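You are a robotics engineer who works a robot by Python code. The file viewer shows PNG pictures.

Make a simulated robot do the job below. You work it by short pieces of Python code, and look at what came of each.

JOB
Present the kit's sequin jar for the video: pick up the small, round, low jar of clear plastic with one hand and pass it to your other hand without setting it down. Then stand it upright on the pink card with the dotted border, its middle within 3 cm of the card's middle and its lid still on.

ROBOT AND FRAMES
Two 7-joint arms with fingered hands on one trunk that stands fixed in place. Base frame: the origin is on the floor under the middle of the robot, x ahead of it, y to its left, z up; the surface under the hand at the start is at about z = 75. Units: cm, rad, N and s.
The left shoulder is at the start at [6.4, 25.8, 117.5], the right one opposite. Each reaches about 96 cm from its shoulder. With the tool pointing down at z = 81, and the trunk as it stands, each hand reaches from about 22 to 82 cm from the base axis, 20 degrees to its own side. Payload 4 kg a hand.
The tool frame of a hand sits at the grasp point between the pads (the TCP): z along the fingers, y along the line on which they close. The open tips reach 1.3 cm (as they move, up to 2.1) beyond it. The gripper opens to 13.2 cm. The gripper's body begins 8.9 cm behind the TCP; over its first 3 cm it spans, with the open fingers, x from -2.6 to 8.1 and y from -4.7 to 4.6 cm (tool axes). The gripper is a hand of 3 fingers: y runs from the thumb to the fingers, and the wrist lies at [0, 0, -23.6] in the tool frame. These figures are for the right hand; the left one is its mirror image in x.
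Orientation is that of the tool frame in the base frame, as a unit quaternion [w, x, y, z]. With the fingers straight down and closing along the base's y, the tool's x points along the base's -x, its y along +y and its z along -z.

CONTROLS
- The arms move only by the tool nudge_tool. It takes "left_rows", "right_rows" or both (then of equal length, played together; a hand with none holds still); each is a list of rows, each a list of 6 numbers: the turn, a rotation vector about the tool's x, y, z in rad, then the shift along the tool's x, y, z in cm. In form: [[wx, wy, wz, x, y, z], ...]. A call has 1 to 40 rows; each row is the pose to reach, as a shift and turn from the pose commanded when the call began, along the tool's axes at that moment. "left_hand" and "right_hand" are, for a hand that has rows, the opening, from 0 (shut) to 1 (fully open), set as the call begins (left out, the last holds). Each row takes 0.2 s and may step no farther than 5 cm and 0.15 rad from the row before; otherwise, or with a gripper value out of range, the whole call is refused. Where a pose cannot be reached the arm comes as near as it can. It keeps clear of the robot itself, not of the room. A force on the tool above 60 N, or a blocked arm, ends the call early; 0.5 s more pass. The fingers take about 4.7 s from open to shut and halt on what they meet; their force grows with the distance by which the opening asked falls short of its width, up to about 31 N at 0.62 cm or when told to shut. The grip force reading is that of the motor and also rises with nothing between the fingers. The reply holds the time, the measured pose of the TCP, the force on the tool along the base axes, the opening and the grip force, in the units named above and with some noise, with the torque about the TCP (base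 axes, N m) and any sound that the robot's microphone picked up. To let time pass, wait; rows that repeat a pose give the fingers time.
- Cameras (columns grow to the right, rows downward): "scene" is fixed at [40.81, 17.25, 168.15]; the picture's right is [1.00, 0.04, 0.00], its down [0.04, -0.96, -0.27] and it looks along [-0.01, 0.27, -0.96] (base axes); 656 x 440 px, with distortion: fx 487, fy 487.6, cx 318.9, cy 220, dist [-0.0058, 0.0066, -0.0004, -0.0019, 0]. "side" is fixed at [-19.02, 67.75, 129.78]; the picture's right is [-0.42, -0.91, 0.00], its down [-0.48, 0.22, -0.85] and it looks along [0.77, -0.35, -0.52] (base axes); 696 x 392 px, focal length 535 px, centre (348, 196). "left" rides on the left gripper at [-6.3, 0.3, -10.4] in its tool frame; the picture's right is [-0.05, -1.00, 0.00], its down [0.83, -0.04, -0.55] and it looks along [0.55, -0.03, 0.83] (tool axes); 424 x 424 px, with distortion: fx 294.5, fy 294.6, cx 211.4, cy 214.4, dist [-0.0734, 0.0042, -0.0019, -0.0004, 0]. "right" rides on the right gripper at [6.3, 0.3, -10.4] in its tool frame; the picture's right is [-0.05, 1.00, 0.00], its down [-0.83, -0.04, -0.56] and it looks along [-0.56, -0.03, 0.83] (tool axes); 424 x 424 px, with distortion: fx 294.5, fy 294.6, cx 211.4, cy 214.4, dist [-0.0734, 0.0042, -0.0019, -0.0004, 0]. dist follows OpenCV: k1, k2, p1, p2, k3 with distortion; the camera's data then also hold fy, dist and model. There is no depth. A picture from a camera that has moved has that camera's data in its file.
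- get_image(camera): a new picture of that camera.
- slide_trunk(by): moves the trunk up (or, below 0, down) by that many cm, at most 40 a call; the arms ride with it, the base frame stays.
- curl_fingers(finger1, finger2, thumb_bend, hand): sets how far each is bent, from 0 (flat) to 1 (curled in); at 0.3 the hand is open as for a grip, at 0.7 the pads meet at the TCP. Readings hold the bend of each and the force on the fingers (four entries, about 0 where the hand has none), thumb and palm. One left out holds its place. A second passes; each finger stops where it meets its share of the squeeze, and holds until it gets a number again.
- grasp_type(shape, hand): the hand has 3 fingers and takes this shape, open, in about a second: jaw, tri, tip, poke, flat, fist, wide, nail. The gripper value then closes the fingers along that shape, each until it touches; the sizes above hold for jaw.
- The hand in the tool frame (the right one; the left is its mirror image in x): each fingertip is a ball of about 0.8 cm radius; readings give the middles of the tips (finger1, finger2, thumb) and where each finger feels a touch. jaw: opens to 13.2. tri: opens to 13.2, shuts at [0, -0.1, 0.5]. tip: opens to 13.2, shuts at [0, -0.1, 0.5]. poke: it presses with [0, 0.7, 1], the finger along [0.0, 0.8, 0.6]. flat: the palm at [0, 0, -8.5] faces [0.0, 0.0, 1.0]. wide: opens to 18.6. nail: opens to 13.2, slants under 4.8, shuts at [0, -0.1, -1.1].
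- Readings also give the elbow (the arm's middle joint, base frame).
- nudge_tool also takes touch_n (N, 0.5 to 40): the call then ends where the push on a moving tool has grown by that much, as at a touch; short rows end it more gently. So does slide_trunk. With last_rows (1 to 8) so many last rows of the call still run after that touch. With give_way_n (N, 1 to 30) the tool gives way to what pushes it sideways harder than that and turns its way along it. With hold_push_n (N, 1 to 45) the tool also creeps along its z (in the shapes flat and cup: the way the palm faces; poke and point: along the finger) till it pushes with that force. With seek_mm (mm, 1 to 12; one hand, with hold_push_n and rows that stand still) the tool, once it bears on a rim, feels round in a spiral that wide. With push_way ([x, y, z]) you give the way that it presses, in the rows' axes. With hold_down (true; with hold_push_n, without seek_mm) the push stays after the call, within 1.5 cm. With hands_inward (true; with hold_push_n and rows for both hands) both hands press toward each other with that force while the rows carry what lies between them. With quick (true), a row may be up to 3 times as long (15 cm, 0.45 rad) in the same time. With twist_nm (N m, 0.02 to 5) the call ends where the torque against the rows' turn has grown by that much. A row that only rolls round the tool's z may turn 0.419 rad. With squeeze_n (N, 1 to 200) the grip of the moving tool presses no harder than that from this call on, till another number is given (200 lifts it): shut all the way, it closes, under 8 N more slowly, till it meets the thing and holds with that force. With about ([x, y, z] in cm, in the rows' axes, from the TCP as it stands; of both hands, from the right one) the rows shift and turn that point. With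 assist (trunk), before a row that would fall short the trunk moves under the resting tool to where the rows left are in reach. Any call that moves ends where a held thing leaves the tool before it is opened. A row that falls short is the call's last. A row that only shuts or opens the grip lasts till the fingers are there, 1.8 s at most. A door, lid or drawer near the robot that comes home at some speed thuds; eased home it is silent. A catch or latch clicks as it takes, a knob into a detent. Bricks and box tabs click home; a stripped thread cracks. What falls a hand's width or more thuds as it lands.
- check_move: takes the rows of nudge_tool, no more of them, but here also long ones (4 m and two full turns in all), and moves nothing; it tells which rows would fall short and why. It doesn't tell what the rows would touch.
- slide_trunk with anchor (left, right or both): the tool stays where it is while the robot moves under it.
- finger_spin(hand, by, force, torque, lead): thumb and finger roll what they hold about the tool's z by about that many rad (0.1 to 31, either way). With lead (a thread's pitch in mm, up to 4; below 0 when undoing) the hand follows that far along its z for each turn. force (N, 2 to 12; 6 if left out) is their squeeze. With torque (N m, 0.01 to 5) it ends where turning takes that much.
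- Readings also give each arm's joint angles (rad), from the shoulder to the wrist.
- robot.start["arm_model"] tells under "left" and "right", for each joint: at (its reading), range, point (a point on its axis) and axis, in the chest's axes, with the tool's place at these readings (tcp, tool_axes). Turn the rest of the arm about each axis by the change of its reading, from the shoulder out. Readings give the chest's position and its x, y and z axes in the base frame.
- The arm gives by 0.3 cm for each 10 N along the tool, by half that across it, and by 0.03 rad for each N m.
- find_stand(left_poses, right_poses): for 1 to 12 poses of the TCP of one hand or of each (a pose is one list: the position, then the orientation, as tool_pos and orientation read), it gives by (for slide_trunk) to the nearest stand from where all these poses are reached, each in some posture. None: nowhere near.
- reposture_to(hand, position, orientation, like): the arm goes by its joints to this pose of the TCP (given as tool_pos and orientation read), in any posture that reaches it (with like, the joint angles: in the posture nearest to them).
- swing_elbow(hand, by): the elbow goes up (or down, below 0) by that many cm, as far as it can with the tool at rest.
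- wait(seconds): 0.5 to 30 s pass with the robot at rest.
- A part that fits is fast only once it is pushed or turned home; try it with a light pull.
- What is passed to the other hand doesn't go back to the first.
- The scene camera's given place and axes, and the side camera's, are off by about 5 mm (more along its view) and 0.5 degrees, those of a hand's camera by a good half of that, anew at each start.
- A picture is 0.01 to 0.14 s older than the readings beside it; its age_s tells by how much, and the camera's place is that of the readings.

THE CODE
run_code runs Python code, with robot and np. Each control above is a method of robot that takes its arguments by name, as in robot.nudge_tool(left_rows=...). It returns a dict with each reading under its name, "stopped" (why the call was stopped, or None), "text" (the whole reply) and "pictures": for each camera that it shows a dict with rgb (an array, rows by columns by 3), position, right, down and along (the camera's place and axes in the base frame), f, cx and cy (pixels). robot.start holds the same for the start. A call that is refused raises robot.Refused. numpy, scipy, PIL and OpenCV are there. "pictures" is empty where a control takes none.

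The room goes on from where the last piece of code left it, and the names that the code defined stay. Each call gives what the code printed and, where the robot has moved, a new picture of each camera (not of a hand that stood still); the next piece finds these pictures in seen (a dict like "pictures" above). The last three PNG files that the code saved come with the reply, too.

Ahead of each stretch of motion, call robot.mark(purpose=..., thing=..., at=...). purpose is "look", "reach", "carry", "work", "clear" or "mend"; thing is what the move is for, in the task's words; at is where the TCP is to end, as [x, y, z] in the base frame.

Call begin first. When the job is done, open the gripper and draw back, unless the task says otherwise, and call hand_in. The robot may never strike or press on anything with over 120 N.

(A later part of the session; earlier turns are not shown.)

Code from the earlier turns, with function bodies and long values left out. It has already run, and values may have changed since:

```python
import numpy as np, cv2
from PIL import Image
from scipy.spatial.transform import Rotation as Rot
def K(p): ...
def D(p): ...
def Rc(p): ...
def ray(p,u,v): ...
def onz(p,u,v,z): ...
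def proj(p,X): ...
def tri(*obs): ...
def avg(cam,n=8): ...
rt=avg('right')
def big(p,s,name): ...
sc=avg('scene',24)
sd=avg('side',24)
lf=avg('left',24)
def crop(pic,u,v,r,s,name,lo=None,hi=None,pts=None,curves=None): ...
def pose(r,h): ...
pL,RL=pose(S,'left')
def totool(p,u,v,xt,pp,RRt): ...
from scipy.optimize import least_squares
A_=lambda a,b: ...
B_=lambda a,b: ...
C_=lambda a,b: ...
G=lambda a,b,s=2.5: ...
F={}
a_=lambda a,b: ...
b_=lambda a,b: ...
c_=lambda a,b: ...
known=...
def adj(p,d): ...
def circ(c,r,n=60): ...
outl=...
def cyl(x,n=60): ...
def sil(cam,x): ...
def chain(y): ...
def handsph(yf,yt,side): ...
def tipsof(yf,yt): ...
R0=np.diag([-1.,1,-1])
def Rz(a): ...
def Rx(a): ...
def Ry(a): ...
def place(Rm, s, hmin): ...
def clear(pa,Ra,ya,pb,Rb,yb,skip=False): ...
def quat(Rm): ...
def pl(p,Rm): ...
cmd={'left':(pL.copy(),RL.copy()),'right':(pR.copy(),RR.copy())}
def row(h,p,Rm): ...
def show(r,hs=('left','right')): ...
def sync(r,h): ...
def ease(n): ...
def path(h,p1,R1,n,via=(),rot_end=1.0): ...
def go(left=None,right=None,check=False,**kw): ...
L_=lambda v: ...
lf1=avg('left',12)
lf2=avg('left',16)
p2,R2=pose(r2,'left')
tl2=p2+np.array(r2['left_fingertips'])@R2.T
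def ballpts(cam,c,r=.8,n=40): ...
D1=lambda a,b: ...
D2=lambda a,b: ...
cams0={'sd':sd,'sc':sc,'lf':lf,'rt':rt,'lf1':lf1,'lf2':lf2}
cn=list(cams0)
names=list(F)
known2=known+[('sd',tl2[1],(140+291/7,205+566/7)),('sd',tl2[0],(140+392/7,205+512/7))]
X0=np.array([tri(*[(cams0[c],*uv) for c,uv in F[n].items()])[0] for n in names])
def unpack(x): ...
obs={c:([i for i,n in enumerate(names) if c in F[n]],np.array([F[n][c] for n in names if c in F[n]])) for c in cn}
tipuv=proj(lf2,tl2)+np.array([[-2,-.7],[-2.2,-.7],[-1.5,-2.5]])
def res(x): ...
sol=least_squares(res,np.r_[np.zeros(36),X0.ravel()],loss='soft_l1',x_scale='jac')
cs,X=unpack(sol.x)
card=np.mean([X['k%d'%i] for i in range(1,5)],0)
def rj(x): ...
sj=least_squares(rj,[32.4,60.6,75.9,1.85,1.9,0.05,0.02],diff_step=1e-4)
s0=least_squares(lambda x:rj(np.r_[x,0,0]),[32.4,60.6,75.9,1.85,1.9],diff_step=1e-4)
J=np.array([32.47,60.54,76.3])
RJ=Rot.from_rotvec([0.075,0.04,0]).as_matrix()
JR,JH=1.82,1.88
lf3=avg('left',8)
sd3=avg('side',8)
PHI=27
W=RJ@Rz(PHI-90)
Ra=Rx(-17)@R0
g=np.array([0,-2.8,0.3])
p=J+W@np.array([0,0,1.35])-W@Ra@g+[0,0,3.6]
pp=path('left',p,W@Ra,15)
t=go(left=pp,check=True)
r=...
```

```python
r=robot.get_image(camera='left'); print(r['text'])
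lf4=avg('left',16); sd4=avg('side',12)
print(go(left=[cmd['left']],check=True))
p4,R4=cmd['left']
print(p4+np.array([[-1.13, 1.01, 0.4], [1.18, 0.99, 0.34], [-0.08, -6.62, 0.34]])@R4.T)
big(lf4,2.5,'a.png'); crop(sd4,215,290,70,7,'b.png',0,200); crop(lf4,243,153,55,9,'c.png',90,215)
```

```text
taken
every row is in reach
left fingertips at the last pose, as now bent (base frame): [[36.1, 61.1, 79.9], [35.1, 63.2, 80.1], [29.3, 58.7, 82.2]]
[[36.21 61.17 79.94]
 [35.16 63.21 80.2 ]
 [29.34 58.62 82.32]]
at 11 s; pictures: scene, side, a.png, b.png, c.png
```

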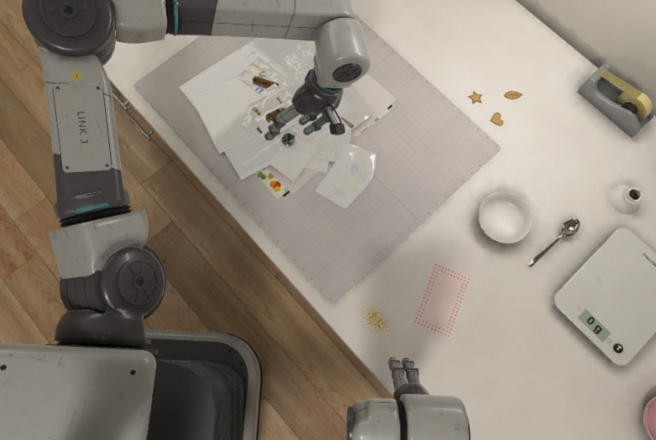

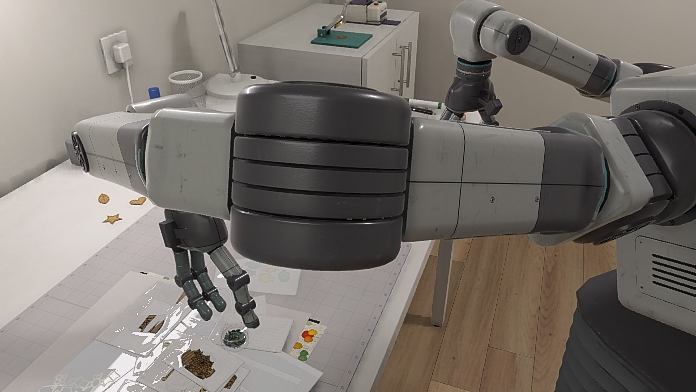

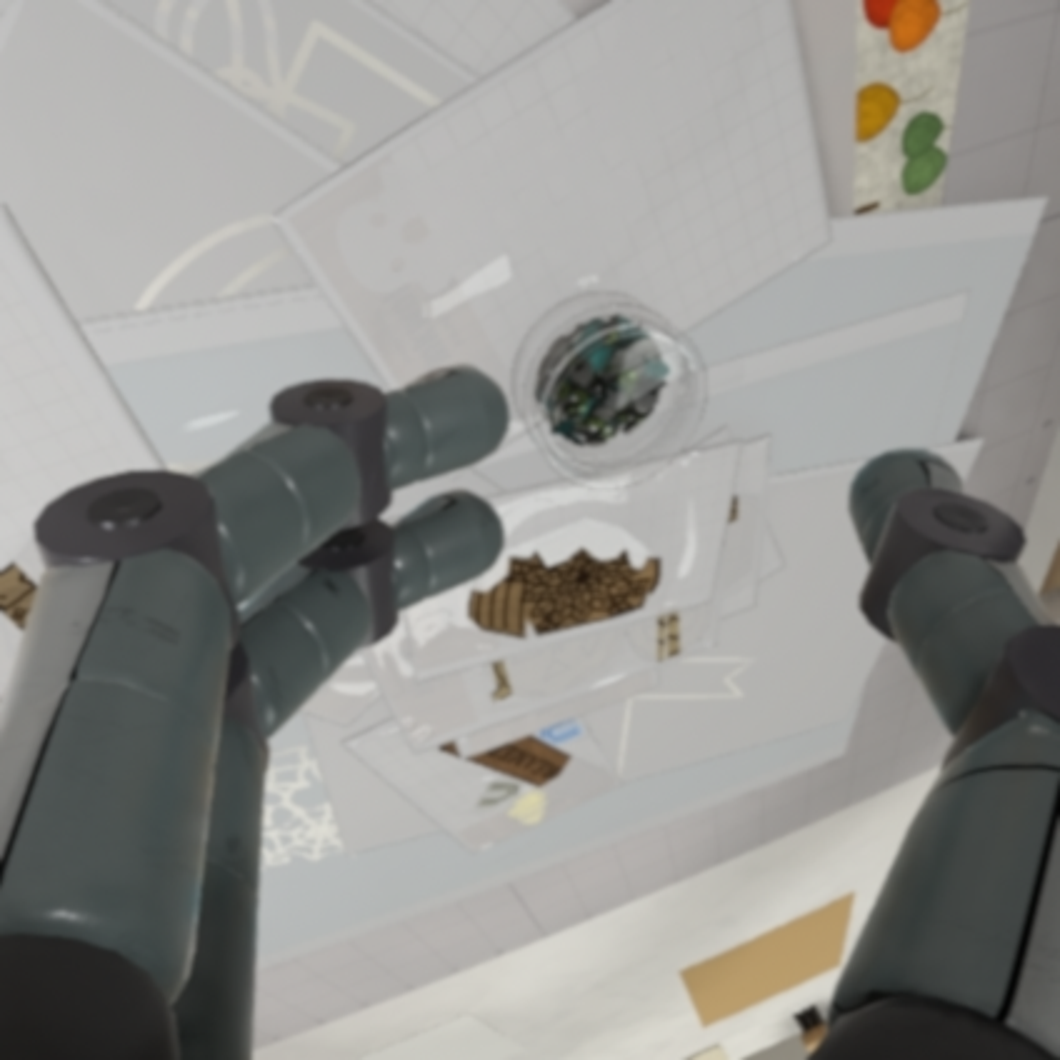

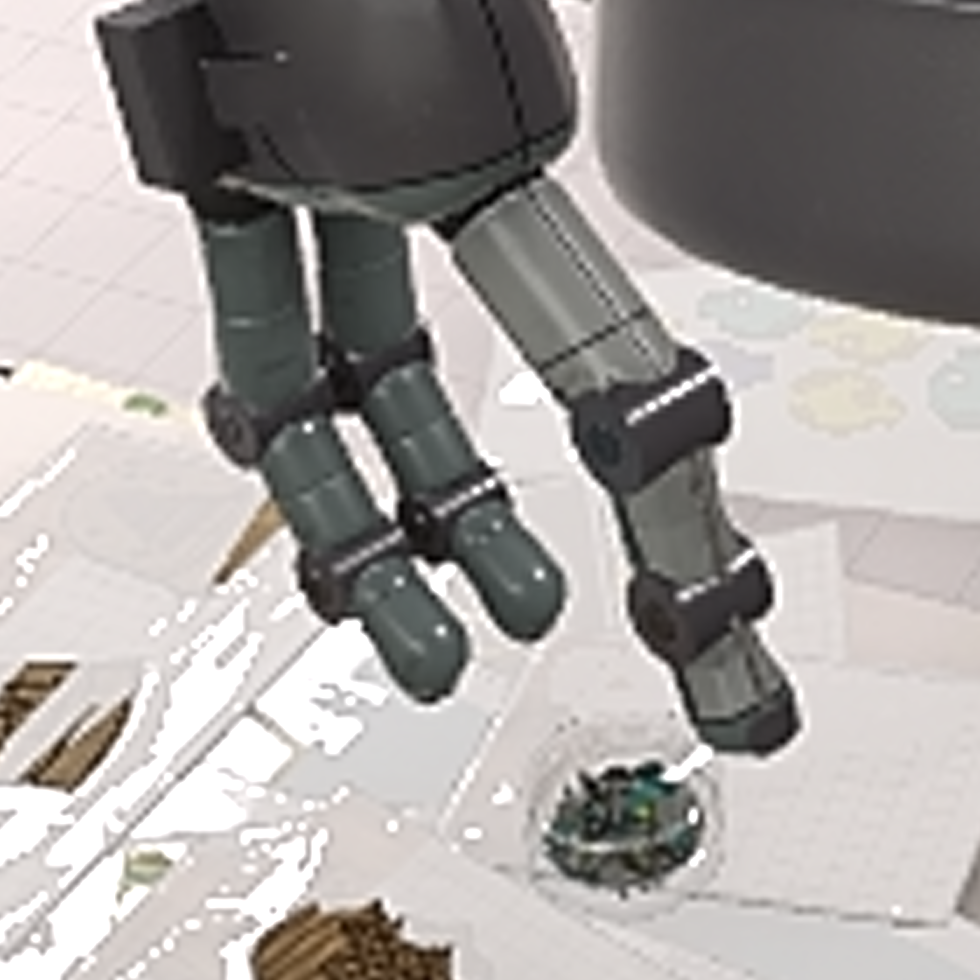

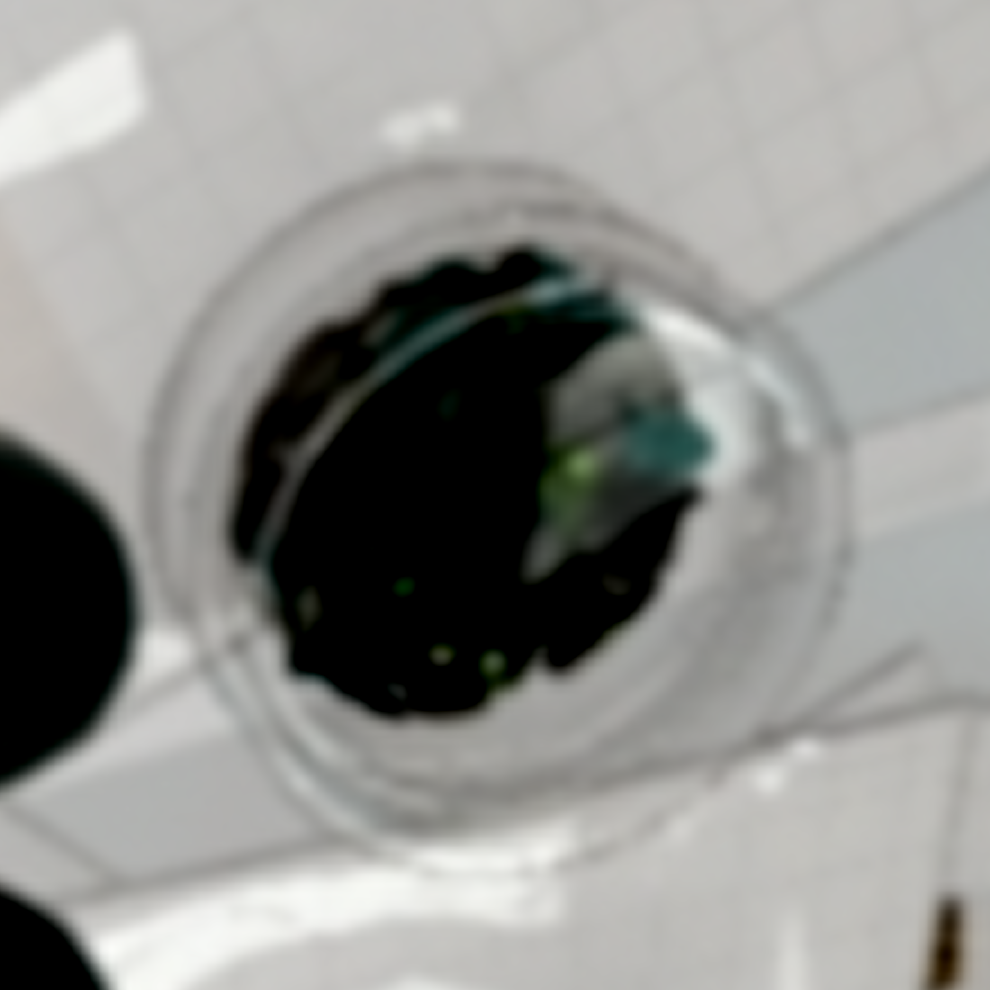

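```python
def fixcam(pic,p,Rm,h='left'):
    # hand camera from a given tool pose, with the fitted mount
    q=dict(pic); q['position']=p+Rm@HE[h][0]; q['right'],q['down'],q['along']=(Rm@HE[h][1]).T; return q
p2m=np.array([34.96,61.685,83.32]);R2m=Rot.from_quat([0.531,0.843,-0.053,-0.0705]).as_matrix()
HE={'left':(R2m.T@(cs['lf2']['position']-p2m),R2m.T@Rc(cs['lf2']))}
print(HE, RL.T@(cs['lf']['position']-pL))
p4m=np.array([34.96,61.73,80.73]);R4m=Rot.from_quat([0.512,0.845,-0.102,-0.117]).as_matrix()
cs['lf4']=fixcam(lf4,p4m,R4m)
print('cc2',proj(cs['lf4'],X['cc2']),G(833,240),'cc3',proj(cs['lf4'],X['cc3']),G(273,217),'blue',proj(cs['lf4'],X['blue']),G(1046,198))
outl['lf4']=[(188+a/9,98+b/9) for a,b in [(148,470),(165,370),(220,275),(330,192),(460,162),(580,185),(700,260),(790,335),(840,430),(850,520),(830,625),(770,730),(680,815),(580,865),(470,877),(370,850),(285,785),(225,690),(170,590)]]
sj=least_squares(rj,[32.4,60.6,76.3,1.85,1.9,0.05,0.02],diff_step=1e-4); print(sj.x,np.degrees(sj.x[5:]),np.std(sj.fun))
crop(lf4,243,153,55,9,'c.png',60,215,sil(cs['lf4'],sj.x)[0])
for n,uv,xt in [('fPIP',G(125,508),-2.25),('fDIP',G(328,398),-2.15),('tDIP',G(960,516),-1.0)]: print(n,totool(cs['lf4'],*uv,xt,p4m,R4m))
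c3=fixcam(lf3,p2m,R2m); print('4.5',totool(c3,*G(120,403),-2.15,p2m,R2m))
for n,(a,b),xt in [('tPIP',(600,440),1.05),('tDIP',(656,622),1),('fPIP',(230,432),2.2),('fDIP',(322,590),2.15)]:
    print(n,totool(cs['sd'],145+a/7,220+b/7,xt,p4m,R4m))
```

```text
{'left': (array([ -6.18,   0.15, -10.32]), array([[-0.05,  0.83,  0.56],
       [-1.  , -0.04, -0.03],
       [ 0.  , -0.56,  0.83]]))} [ -6.17   0.05 -10.48]
cc2 [[330.38  94.41]] (332.9, 95.7) cc3 [[107.25  85.29]] (108.9, 86.5) blue [[416.84  77.97]] (418.1, 78.9)
[32.41 60.54 76.35  1.81  1.97  0.09  0.08] [4.88 4.48] 0.8058380282005377
fPIP [-2.25  3.98 -4.24]
fDIP [-2.15  2.66 -1.17]
tDIP [-1.   -6.27 -1.62]
4.5 [-2.15  5.32 -1.57]
tPIP [ 1.05 -6.03 -5.05]
tDIP [ 1.   -6.2  -1.57]
fPIP [ 2.2   3.89 -4.01]
fDIP [ 2.15  2.35 -1.01]
at 11 s; pictures: c.png
```

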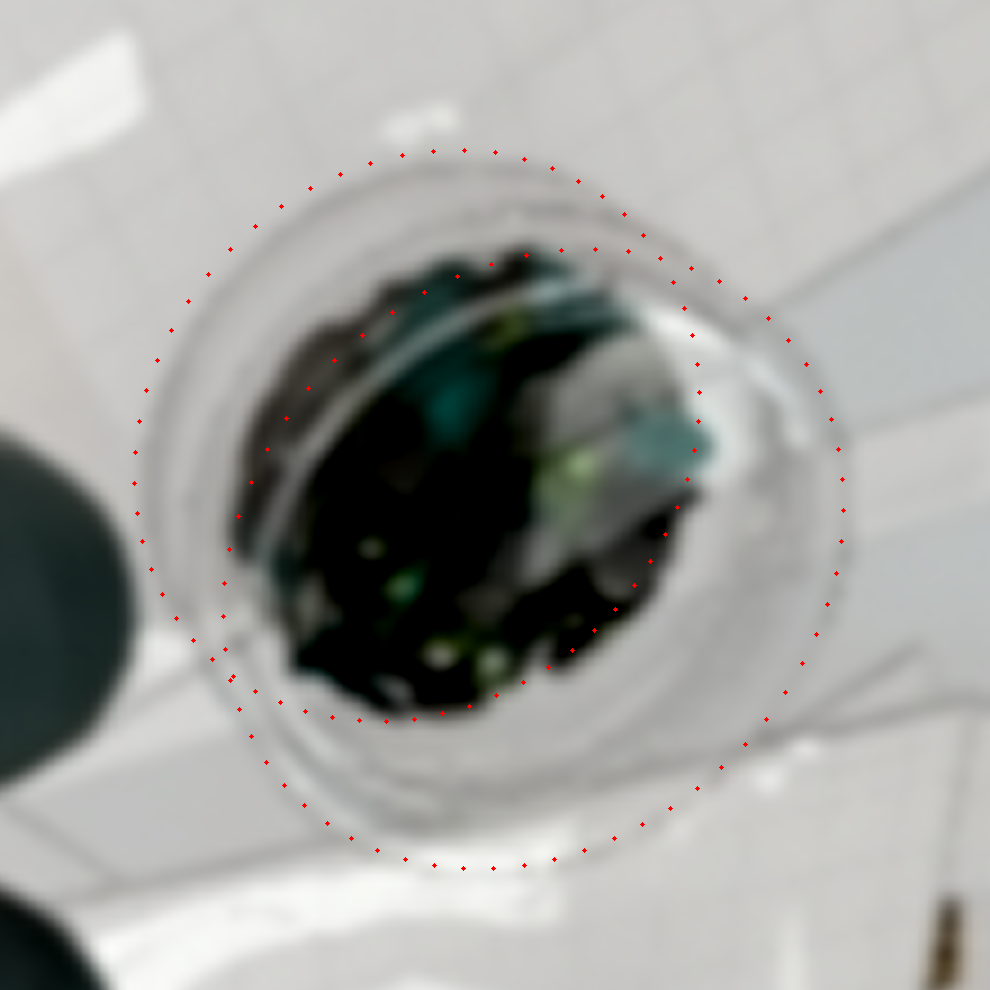

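```python
cs['lf4']['cx']+=1.8; cs['lf4']['cy']+=1.15
sj=least_squares(rj,[32.4,60.6,76.3,1.85,1.9,0.05,0.02],diff_step=1e-4); print(sj.x,np.degrees(sj.x[5:]),np.std(sj.fun))
TAB=np.array([[-0.5,3.5,-3.95,1.4,-1.3,-0.25],[0.9,3.95,-4.05,2.45,-1.05,.43],[2.5,4.8,-4.25,3.75,-1.15,.6],[4.5,5.55,-4.6,5.2,-1.4,.6],[6,5.9,-4.85,6.2,-1.6,.52],[7.4,5.9,-4.8,7.1,-1.6,.5]])
def chain(y):
    v=[np.interp(y,TAB[:,0],TAB[:,i]) for i in range(1,6)]
    return np.array([[3,-8.9],v[0:2],v[2:4],[y,v[4]]])
def place2(Rm,yf,hmin):
    def f(x):
        T=tipsof(yf,x[3])@Rm.T+x[:3]
        return np.r_[np.linalg.norm(T[:,:2],axis=1)-JR-.78,T[:,2].min()-hmin]
    x=least_squares(f,[0,2,2,4.5]).x; return x[:3],yf,x[3],tipsof(yf,x[3])@Rm.T+x[:3]
def clear2(pa,Ra,ya,pb,Rb,yb):
    a,la=handsph(*ya,-1);b,lb=handsph(*yb,1)
    d=np.linalg.norm((a[:,:3]@Ra.T+pa)[:,None]-(b[:,:3]@Rb.T+pb)[None],axis=2)-a[:,3][:,None]-b[:,3][None]
    m=np.array([l[0] in 'ft' for l in la]); out=[]
    for mm in (np.outer(m,m),~np.outer(m,m)):
        e=np.where(mm,d,99); i,j=np.unravel_index(e.argmin(),e.shape); out.append((round(float(e[i,j]),2),la[i],lb[j]))
    return out
for psi,yf,b in [(11,.9,25),(13,.9,25),(13,.9,30),(15,.2,25),(17,-.5,22),(19,-.5,22)]:
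    Ra=Rx(-psi)@R0; pa,yfa,yta,Ta=place2(Ra,yf,0.92)
    for az in (97,103,108):
        Rb=Rz(az)@Ry(-b)@R0; pb,yfb,ytb,Tb=place(Rb,0,.8)
        print(psi,yf,round(yta,2),b,az,Ta[:,2],Tb[:,2],clear2(pa,Ra,(yfa,yta),pb,Rb,(yfb,ytb)))
```

```text
[32.45 60.55 76.3   1.82  1.92  0.08  0.05] [4.45 3.15] 0.5456072177987701
11 0.9 4.07 25 97 [0.92 0.92 1.7 ] [0.8  1.81 1.31] [(0.53, 'fa2', 'fb2'), (-0.43, 'palm', 'box')]
11 0.9 4.07 25 103 [0.92 0.92 1.7 ] [0.8  1.81 1.31] [(0.57, 'fb2', 't2'), (-0.49, 'palm', 'box')]
11 0.9 4.07 25 108 [0.92 0.92 1.7 ] [0.8  1.81 1.31] [(0.37, 'fb2', 't2'), (-0.54, 'palm', 'box')]
13 0.9 4.1 25 97 [0.92 0.92 1.88] [0.8  1.81 1.31] [(0.53, 'fa2', 'fb2'), (-0.12, 'palm', 'box')]
13 0.9 4.1 25 103 [0.92 0.92 1.88] [0.8  1.81 1.31] [(0.57, 'fb2', 't2'), (-0.19, 'palm', 'box')]
13 0.9 4.1 25 108 [0.92 0.92 1.88] [0.8  1.81 1.31] [(0.37, 'fb2', 't2'), (-0.24, 'palm', 'box')]
13 0.9 4.1 30 97 [0.92 0.92 1.88] [0.8 2.  1.4] [(0.66, 'fa2', 'fb2'), (0.74, 'palm', 'box')]
13 0.9 4.1 30 103 [0.92 0.92 1.88] [0.8 2.  1.4] [(0.59, 'fb2', 't2'), (0.67, 'palm', 'box')]
13 0.9 4.1 30 108 [0.92 0.92 1.88] [0.8 2.  1.4] [(0.39, 'fb2', 't2'), (0.62, 'palm', 'box')]
15 0.2 4.75 25 97 [0.92 0.92 1.72] [0.8  1.81 1.31] [(0.53, 'fa2', 'fb2'), (0.92, 'palm', 'box')]
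15 0.2 4.75 25 103 [0.92 0.92 1.72] [0.8  1.81 1.31] [(0.57, 'fb2', 't2'), (0.86, 'palm', 'box')]
15 0.2 4.75 25 108 [0.92 0.92 1.72] [0.8  1.81 1.31] [(0.37, 'fb2', 't2'), (0.81, 'palm', 'box')]
17 -0.5 5.39 22 97 [0.92 0.92 1.58] [0.8  1.7  1.25] [(0.46, 'fa2', 'fb2'), (1.43, 'palm', 'box')]
17 -0.5 5.39 22 103 [0.92 0.92 1.58] [0.8  1.7  1.25] [(0.56, 'fb2', 't2'), (1.38, 'palm', 'box')]
17 -0.5 5.39 22 108 [0.92 0.92 1.58] [0.8  1.7  1.25] [(0.36, 'fb2', 't2'), (1.34, 'palm', 'box')]
19 -0.5 5.41 22 97 [0.92 0.92 1.76] [0.8  1.7  1.25] [(0.46, 'fa2', 'fb2'), (1.76, 'palm', 'box')]
19 -0.5 5.41 22 103 [0.92 0.92 1.76] [0.8  1.7  1.25] [(0.56, 'fb2', 't2'), (1.72, 'palm', 'box')]
19 -0.5 5.41 22 108 [0.92 0.92 1.76] [0.8  1.7  1.25] [(0.36, 'fb2', 't2'), (1.67, 'palm', 'box')]
at 11 s; pictures: none, as the robot has not moved
```

```python
r=robot.curl_fingers(finger1=0.78,finger2=0.78,hand='left'); show(r,['left'])
r5=r; lf5=avg('left',8); big(lf5,2.5,'a.png')
```

```text
t 12.0 stopped None
{'tool_pos': [34.96, 61.74, 80.74], 'orientation': [-0.117, 0.512, 0.845, -0.102], 'contact_force': [0.4, 0.2, 0.5], 'mean force': [-0.06, -0.24, -0.28], 'ft_torque': [-0.01, -0.03, 0.0], 'opening': 4.92, 'finger_force': 0.0, 'shape': 'fingers', 'bend': [0.76, 0.76, 0.39], 'finger forces': [0.0, 0.0, 0.0, 0.1, 0.0, 0.1], 'fingertips': [[-1.2, -0.29, -0.17], [1.2, -0.29, -0.27], [-0.08, -6.62, 0.34]], 'joint angles': [0.984, 2.032, -0.972, 1.717, -1.255, 1.559, -2.906], 'elbow': [6.25, 57.56, 114.37]}
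at 12 s; pictures: scene, left, side, a.png
```

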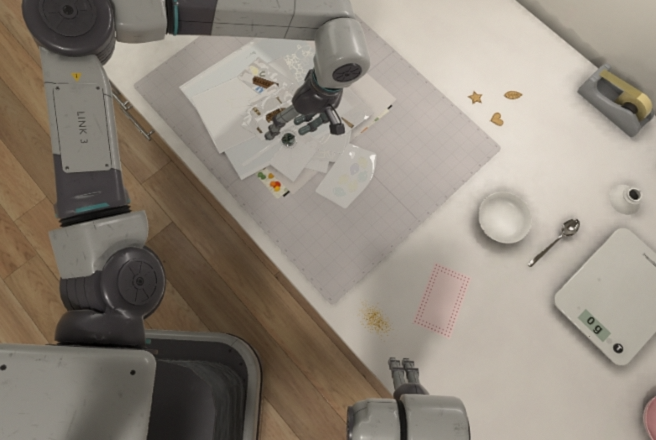

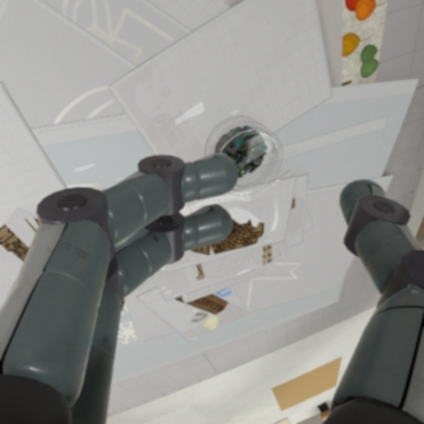

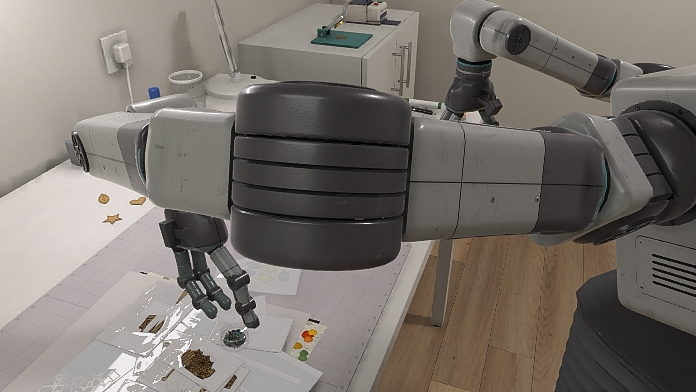

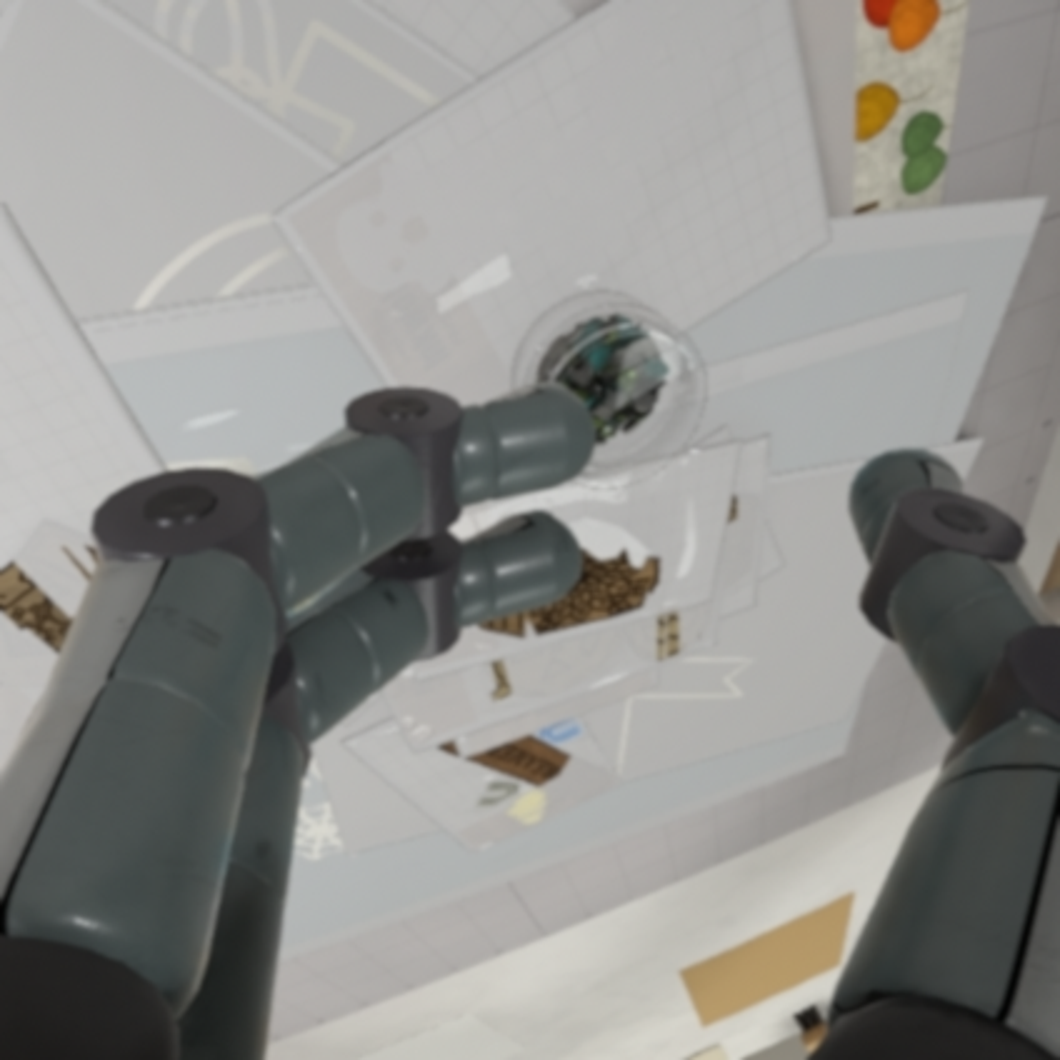

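```python
for n,uv,xt in [('fPIP',G(180,504),-2.25),('fDIP',G(404,409),-2.15)]: print(n,totool(cs['lf4'],*uv,xt,p4m,R4m))
TAB[0]=[-0.6,3.35,-3.92,1.35,-1.3,-0.38]
J=np.array([32.45,60.55,76.3]); RJ=Rot.from_rotvec([0.078,0.05,0]).as_matrix()
W=RJ@Rz(PHI-90); Ra=Rx(-17)@R0; pa,yfa,yta,Ta=place2(Ra,-0.3,0.95); print(Ta,yta)
RP=W@Ra
p=J+W@(pa+[0,0.45,0.4]); print(p)
robot.mark(purpose='reach',thing='sequin jar',at=L_(J+W@pa))
pp=path('left',p,RP,10,via=[J+W@(pa+[0,0.9,2.8])])
for q,Q in pp:
    T=(tipsof(-.3,6.6)@Q.T+q-J)@W; print(np.linalg.norm(T[:,:2],axis=1)-2.62,T[:,2])
t=go(left=pp,check=True);print(t)
if 'every row' in t:
    r=go(left=pp,touch_n=2); show(r,['left'])
    r6=r; lf6=fixcam(avg('left',12),*pose(r,'left')); sd6=avg('side',8)
    crop(lf6,285,210,110,5,'a.png',20,215,sil(lf6,sj.x)[0]); crop(sd6,230,325,45,10,'b.png',0,200)
```

```text
fPIP [-2.25  3.53 -4.07]
fDIP [-2.15  1.68 -1.34]
[[-1.2   2.31  0.95]
 [ 1.2   2.31  0.95]
 [ 0.   -2.6   1.63]] 5.191893764853428
[35.16 61.82 77.32]
[0.34 0.08 1.09] [4.66 4.67 5.76]
[0.4  0.19 0.99] [4.49 4.51 5.6 ]
[0.47 0.32 0.87] [4.23 4.24 5.34]
[0.54 0.43 0.77] [3.85 3.87 4.97]
[0.57 0.51 0.7 ] [3.39 3.4  4.51]
[0.56 0.53 0.69] [2.86 2.87 3.99]
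[0.52 0.51 0.72] [2.32 2.32 3.45]
[0.46 0.46 0.78] [1.83 1.83 2.97]
[0.41 0.41 0.84] [1.48 1.48 2.63]
[0.39 0.39 0.86] [1.35 1.35 2.49]
every row is in reach
left fingertips at the last pose, as now bent (base frame): [[35.5, 60.7, 77.4], [34.4, 62.8, 77.7], [29.5, 58.8, 78.9]]
t 14.3 stopped None
{'tool_pos': [35.12, 61.89, 77.44], 'orientation': [-0.121, 0.512, 0.844, -0.106], 'contact_force': [0.5, -0.9, 0.4], 'ft_torque': [0.0, -0.04, -0.01], 'opening': 4.75, 'finger_force': 0.0, 'shape': 'fingers', 'bend': [0.78, 0.78, 0.39], 'finger forces': [0.0, 0.0, 0.0, 0.0, 0.0, 0.1], 'fingertips': [[-1.17, -0.56, -0.57], [1.2, -0.48, -0.37], [-0.08, -6.62, 0.34]], 'joint angles': [0.955, 1.986, -1.005, 1.698, -1.279, 1.508, -2.897], 'elbow': [7.5, 58.15, 113.36]}
at 14 s; pictures: scene, left, side, a.png, b.png
```

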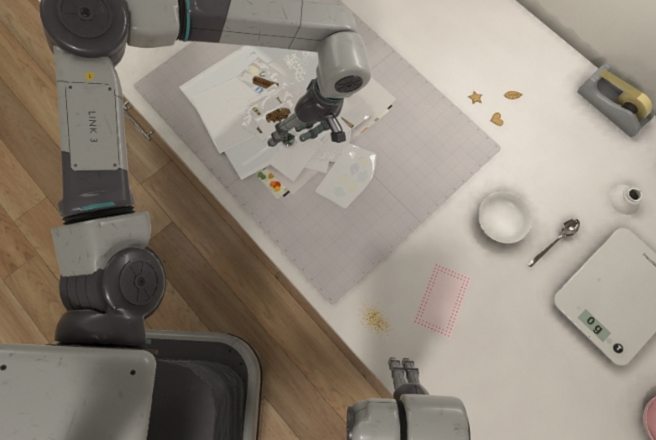

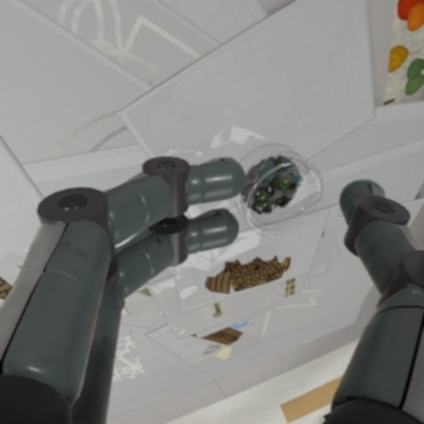

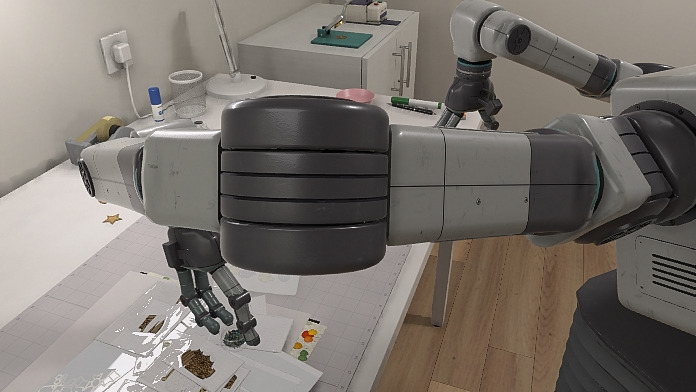

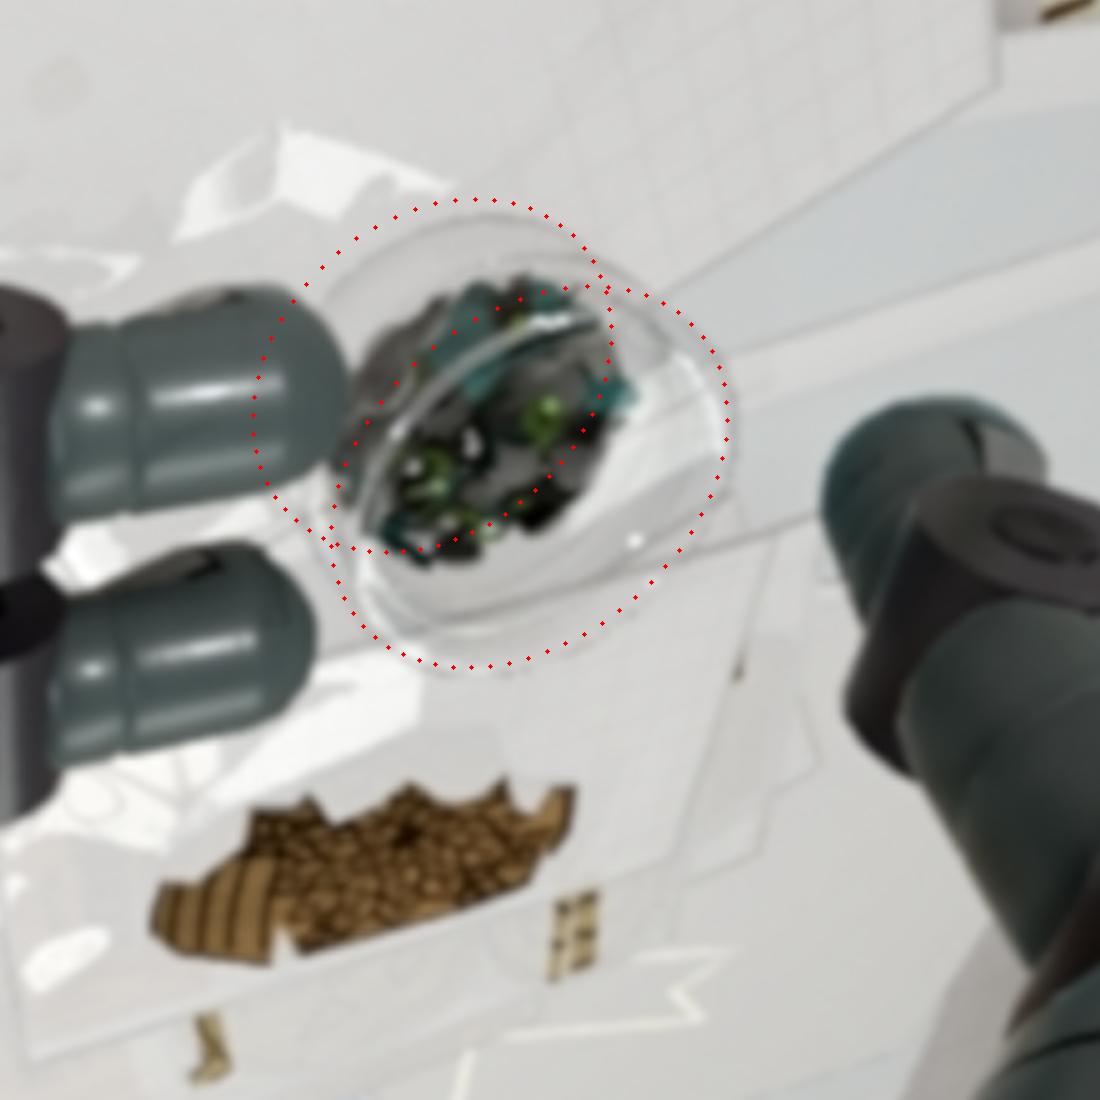

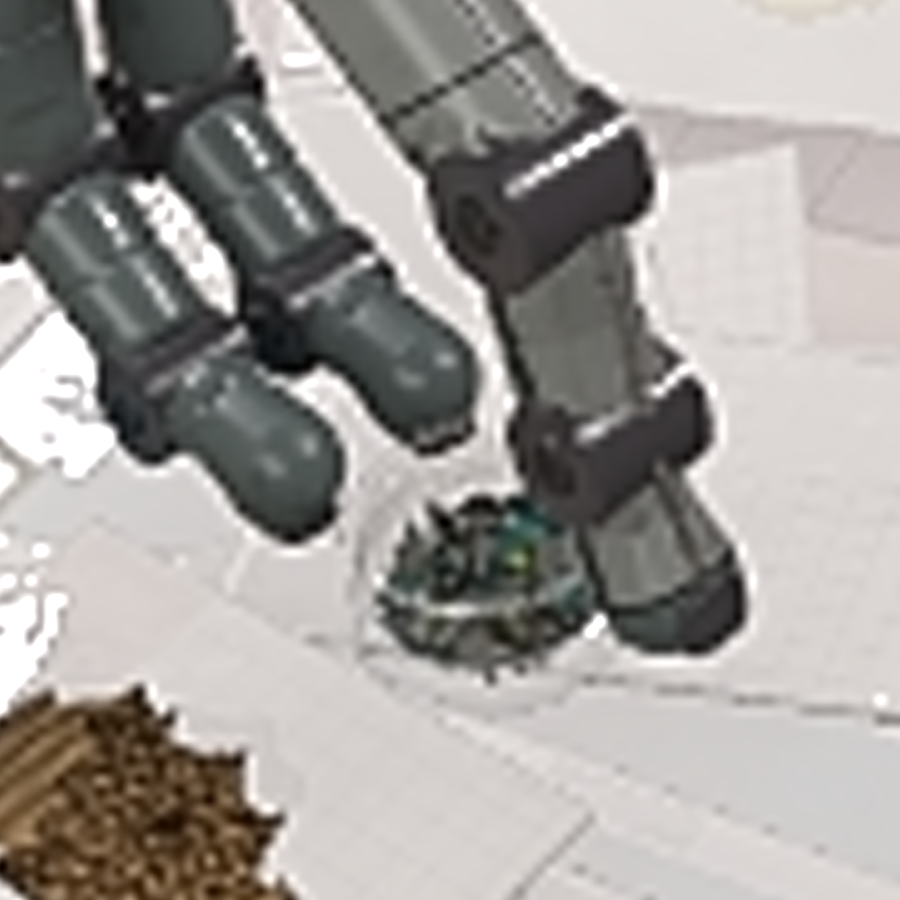

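```python
TAB[0]=[-0.6,3.35,-3.92,1.4,-1.35,-0.48]
Ra=Rx(-18)@R0; pa,yfa,yta,Ta=place2(Ra,-0.52,0.98); print(Ta,yta); RP=W@Ra
p=J+W@(pa+[0,0.12,0]); print(p,cmd['left'][0])
r=go(left=path('left',p,RP,6),touch_n=1.5); show(r,['left'])
r7=r; lf7=fixcam(avg('left',12),*pose(r,'left')); sd7=avg('side',8)
q,Q=pose(r,'left'); T=(np.array(r['left_fingertips'])@Q.T+q-J)@W; print(T,np.linalg.norm(T[:,:2],axis=1)-2.62)
crop(lf7,285,210,110,5,'a.png',20,215,sil(lf7,sj.x)[0]); crop(sd7,230,325,45,10,'b.png',0,200)
```

```text
[[-1.2   2.31  0.98]
 [ 1.2   2.31  0.98]
 [-0.   -2.6   1.54]] 5.358750053608663
[34.95 61.78 76.68] [35.16 61.82 77.32]
t 15.8 stopped None
{'tool_pos': [34.9, 61.82, 76.61], 'orientation': [-0.125, 0.511, 0.843, -0.111], 'contact_force': [-0.7, 1.0, -0.6], 'ft_torque': [0.02, -0.01, 0.02], 'opening': 4.75, 'finger_force': 0.0, 'shape': 'fingers', 'bend': [0.78, 0.78, 0.39], 'finger forces': [0.1, 0.1, 0.0, 0.1, 0.0, 0.0], 'fingertips': [[-1.17, -0.56, -0.57], [1.2, -0.48, -0.37], [-0.08, -6.62, 0.34]], 'joint angles': [0.946, 1.977, -1.012, 1.695, -1.283, 1.501, -2.896], 'elbow': [7.65, 58.19, 113.15]}
[[ 1.12  2.39  1.04]
 [-1.25  2.42  0.84]
 [ 0.   -3.65  2.04]] [0.02 0.1  1.03]
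at 16 s; pictures: scene, left, side, a.png, b.png
```

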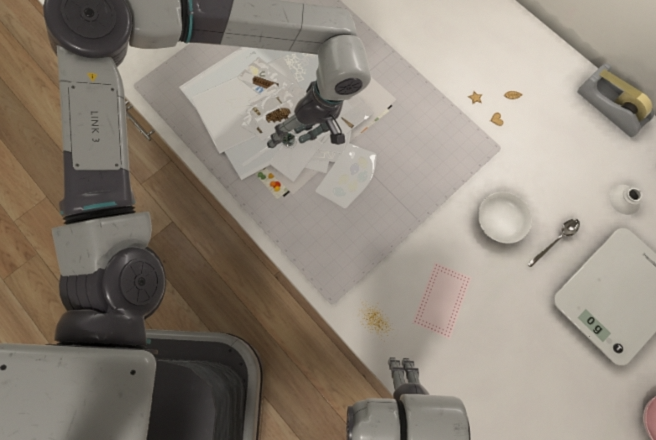

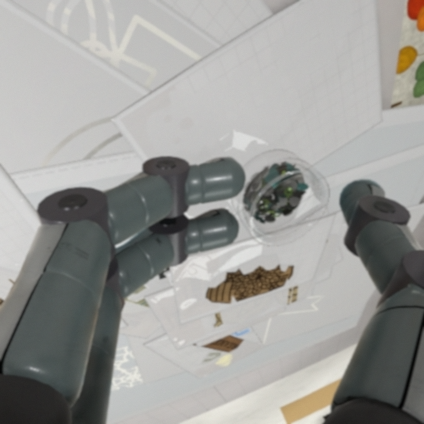

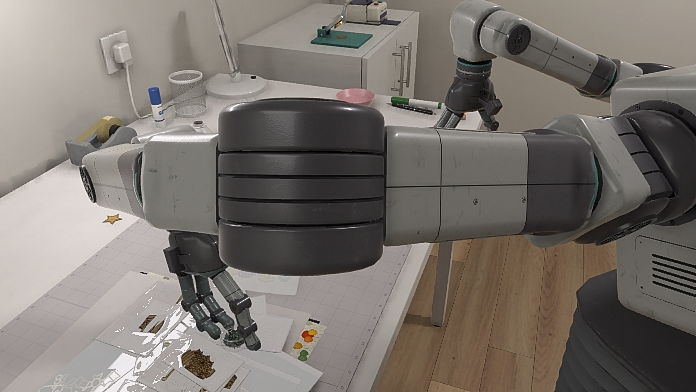

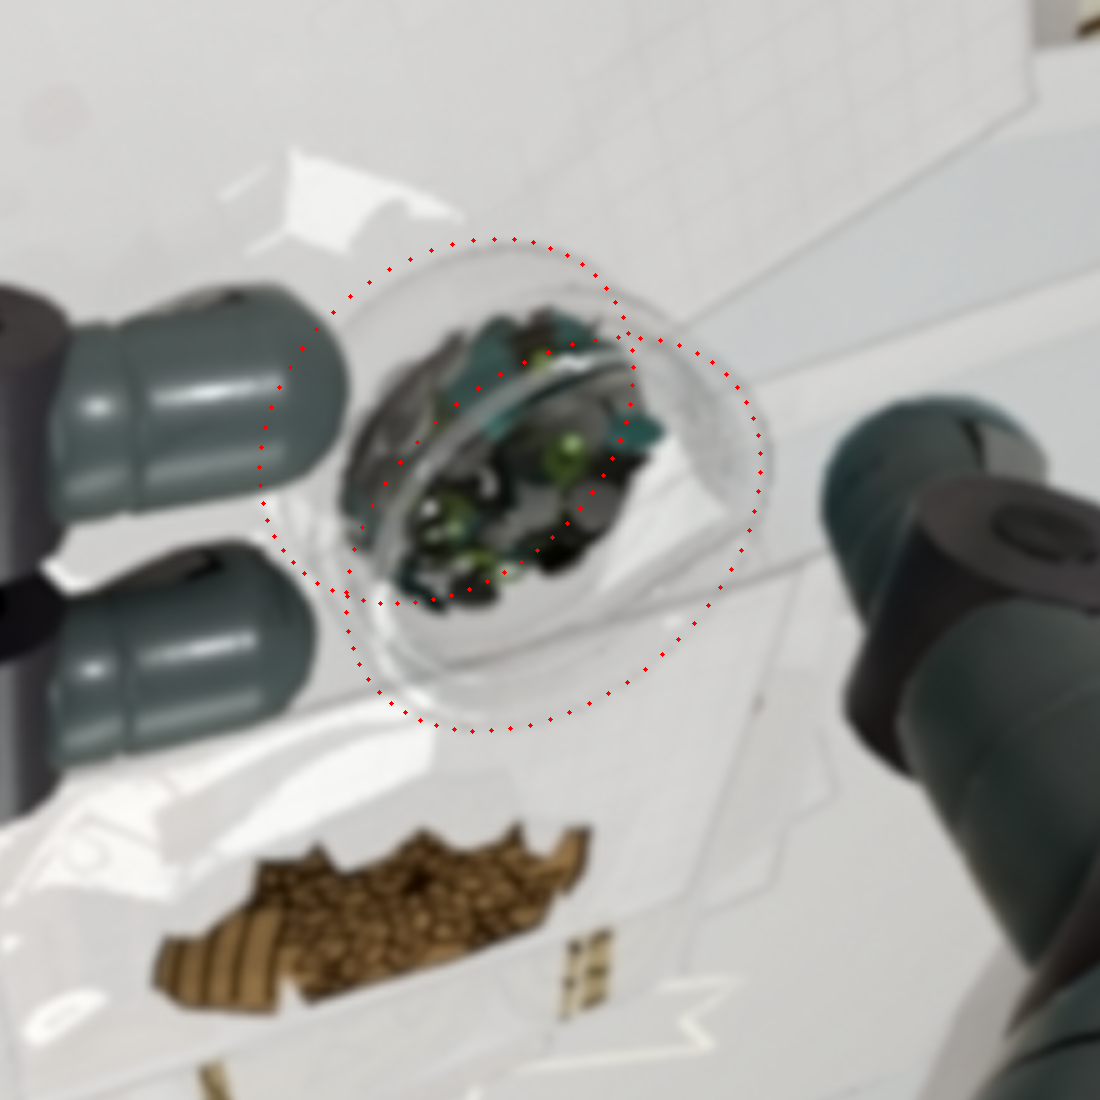

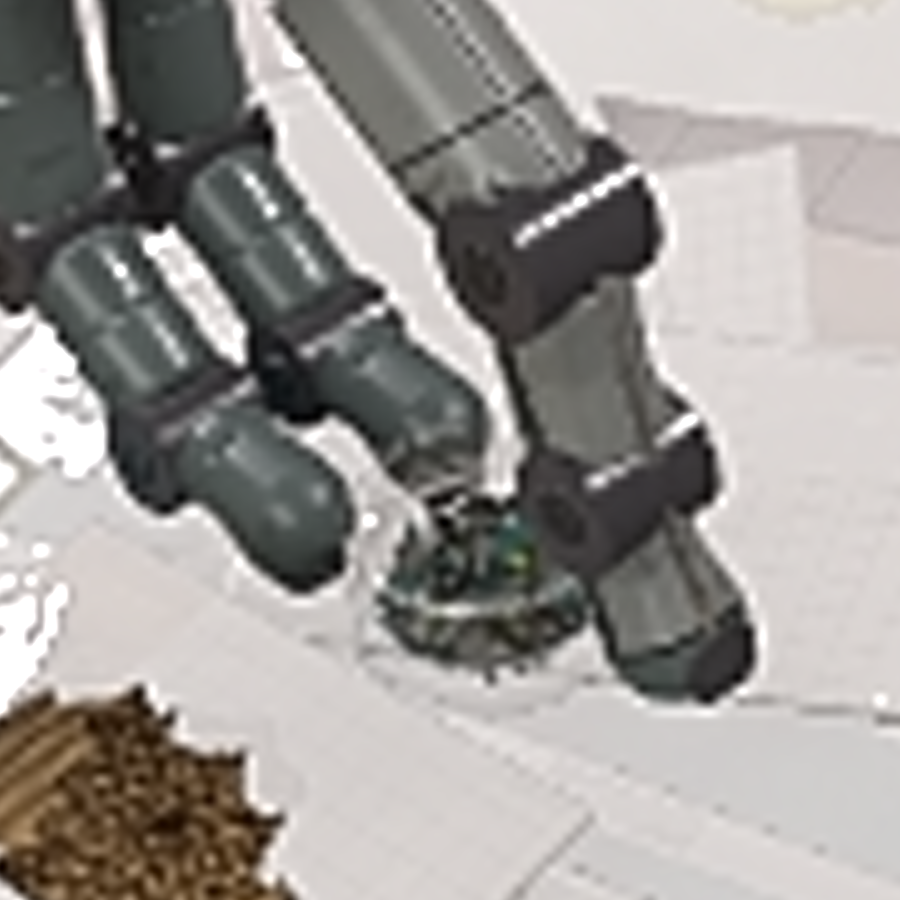

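```python
r=robot.curl_fingers(thumb_bend=0.48,hand='left'); show(r,['left'])
if r['left_finger_force']<3.5:
    r=robot.wait(seconds=0.8); show(r,['left'])
r8=r; lf8=fixcam(avg('left',12),*pose(r,'left')); sd8=avg('side',8)
q,Q=pose(r,'left'); T=(np.array(r['left_fingertips'])@Q.T+q-J)@W; print(T,np.linalg.norm(T[:,:2],axis=1)-2.62)
crop(lf8,285,210,110,5,'a.png',20,215,sil(lf8,sj.x)[0]); crop(sd8,230,325,45,10,'b.png',0,200)
```

```text
t 17.0 stopped None
{'tool_pos': [34.86, 61.9, 76.69], 'orientation': [-0.125, 0.511, 0.843, -0.111], 'contact_force': [-0.3, 0.2, 2.5], 'mean force': [-0.25, 0.15, 0.41], 'ft_torque': [0.01, 0.02, 0.01], 'opening': 3.67, 'finger_force': 4.2, 'shape': 'fingers', 'bend': [0.77, 0.77, 0.48], 'finger forces': [1.9, 2.2, 0.1, 0.1, 4.3, 0.1], 'fingertips': [[-1.24, -0.41, -0.54], [1.19, -0.39, -0.63], [-0.03, -5.31, 0.64]], 'touch': [[-0.68, -0.85, 0.32], [0.82, -0.89, 0.07], [0.02, -4.59, -0.04]], 'joint angles': [0.946, 1.977, -1.011, 1.695, -1.283, 1.503, -2.896], 'elbow': [7.65, 58.19, 113.15]}
[[ 1.1   2.53  1.04]
 [-1.33  2.59  1.13]
 [-0.14 -2.49  1.43]] [ 0.13  0.29 -0.12]
at 27 s; pictures: scene, left, side, a.png, b.png
```

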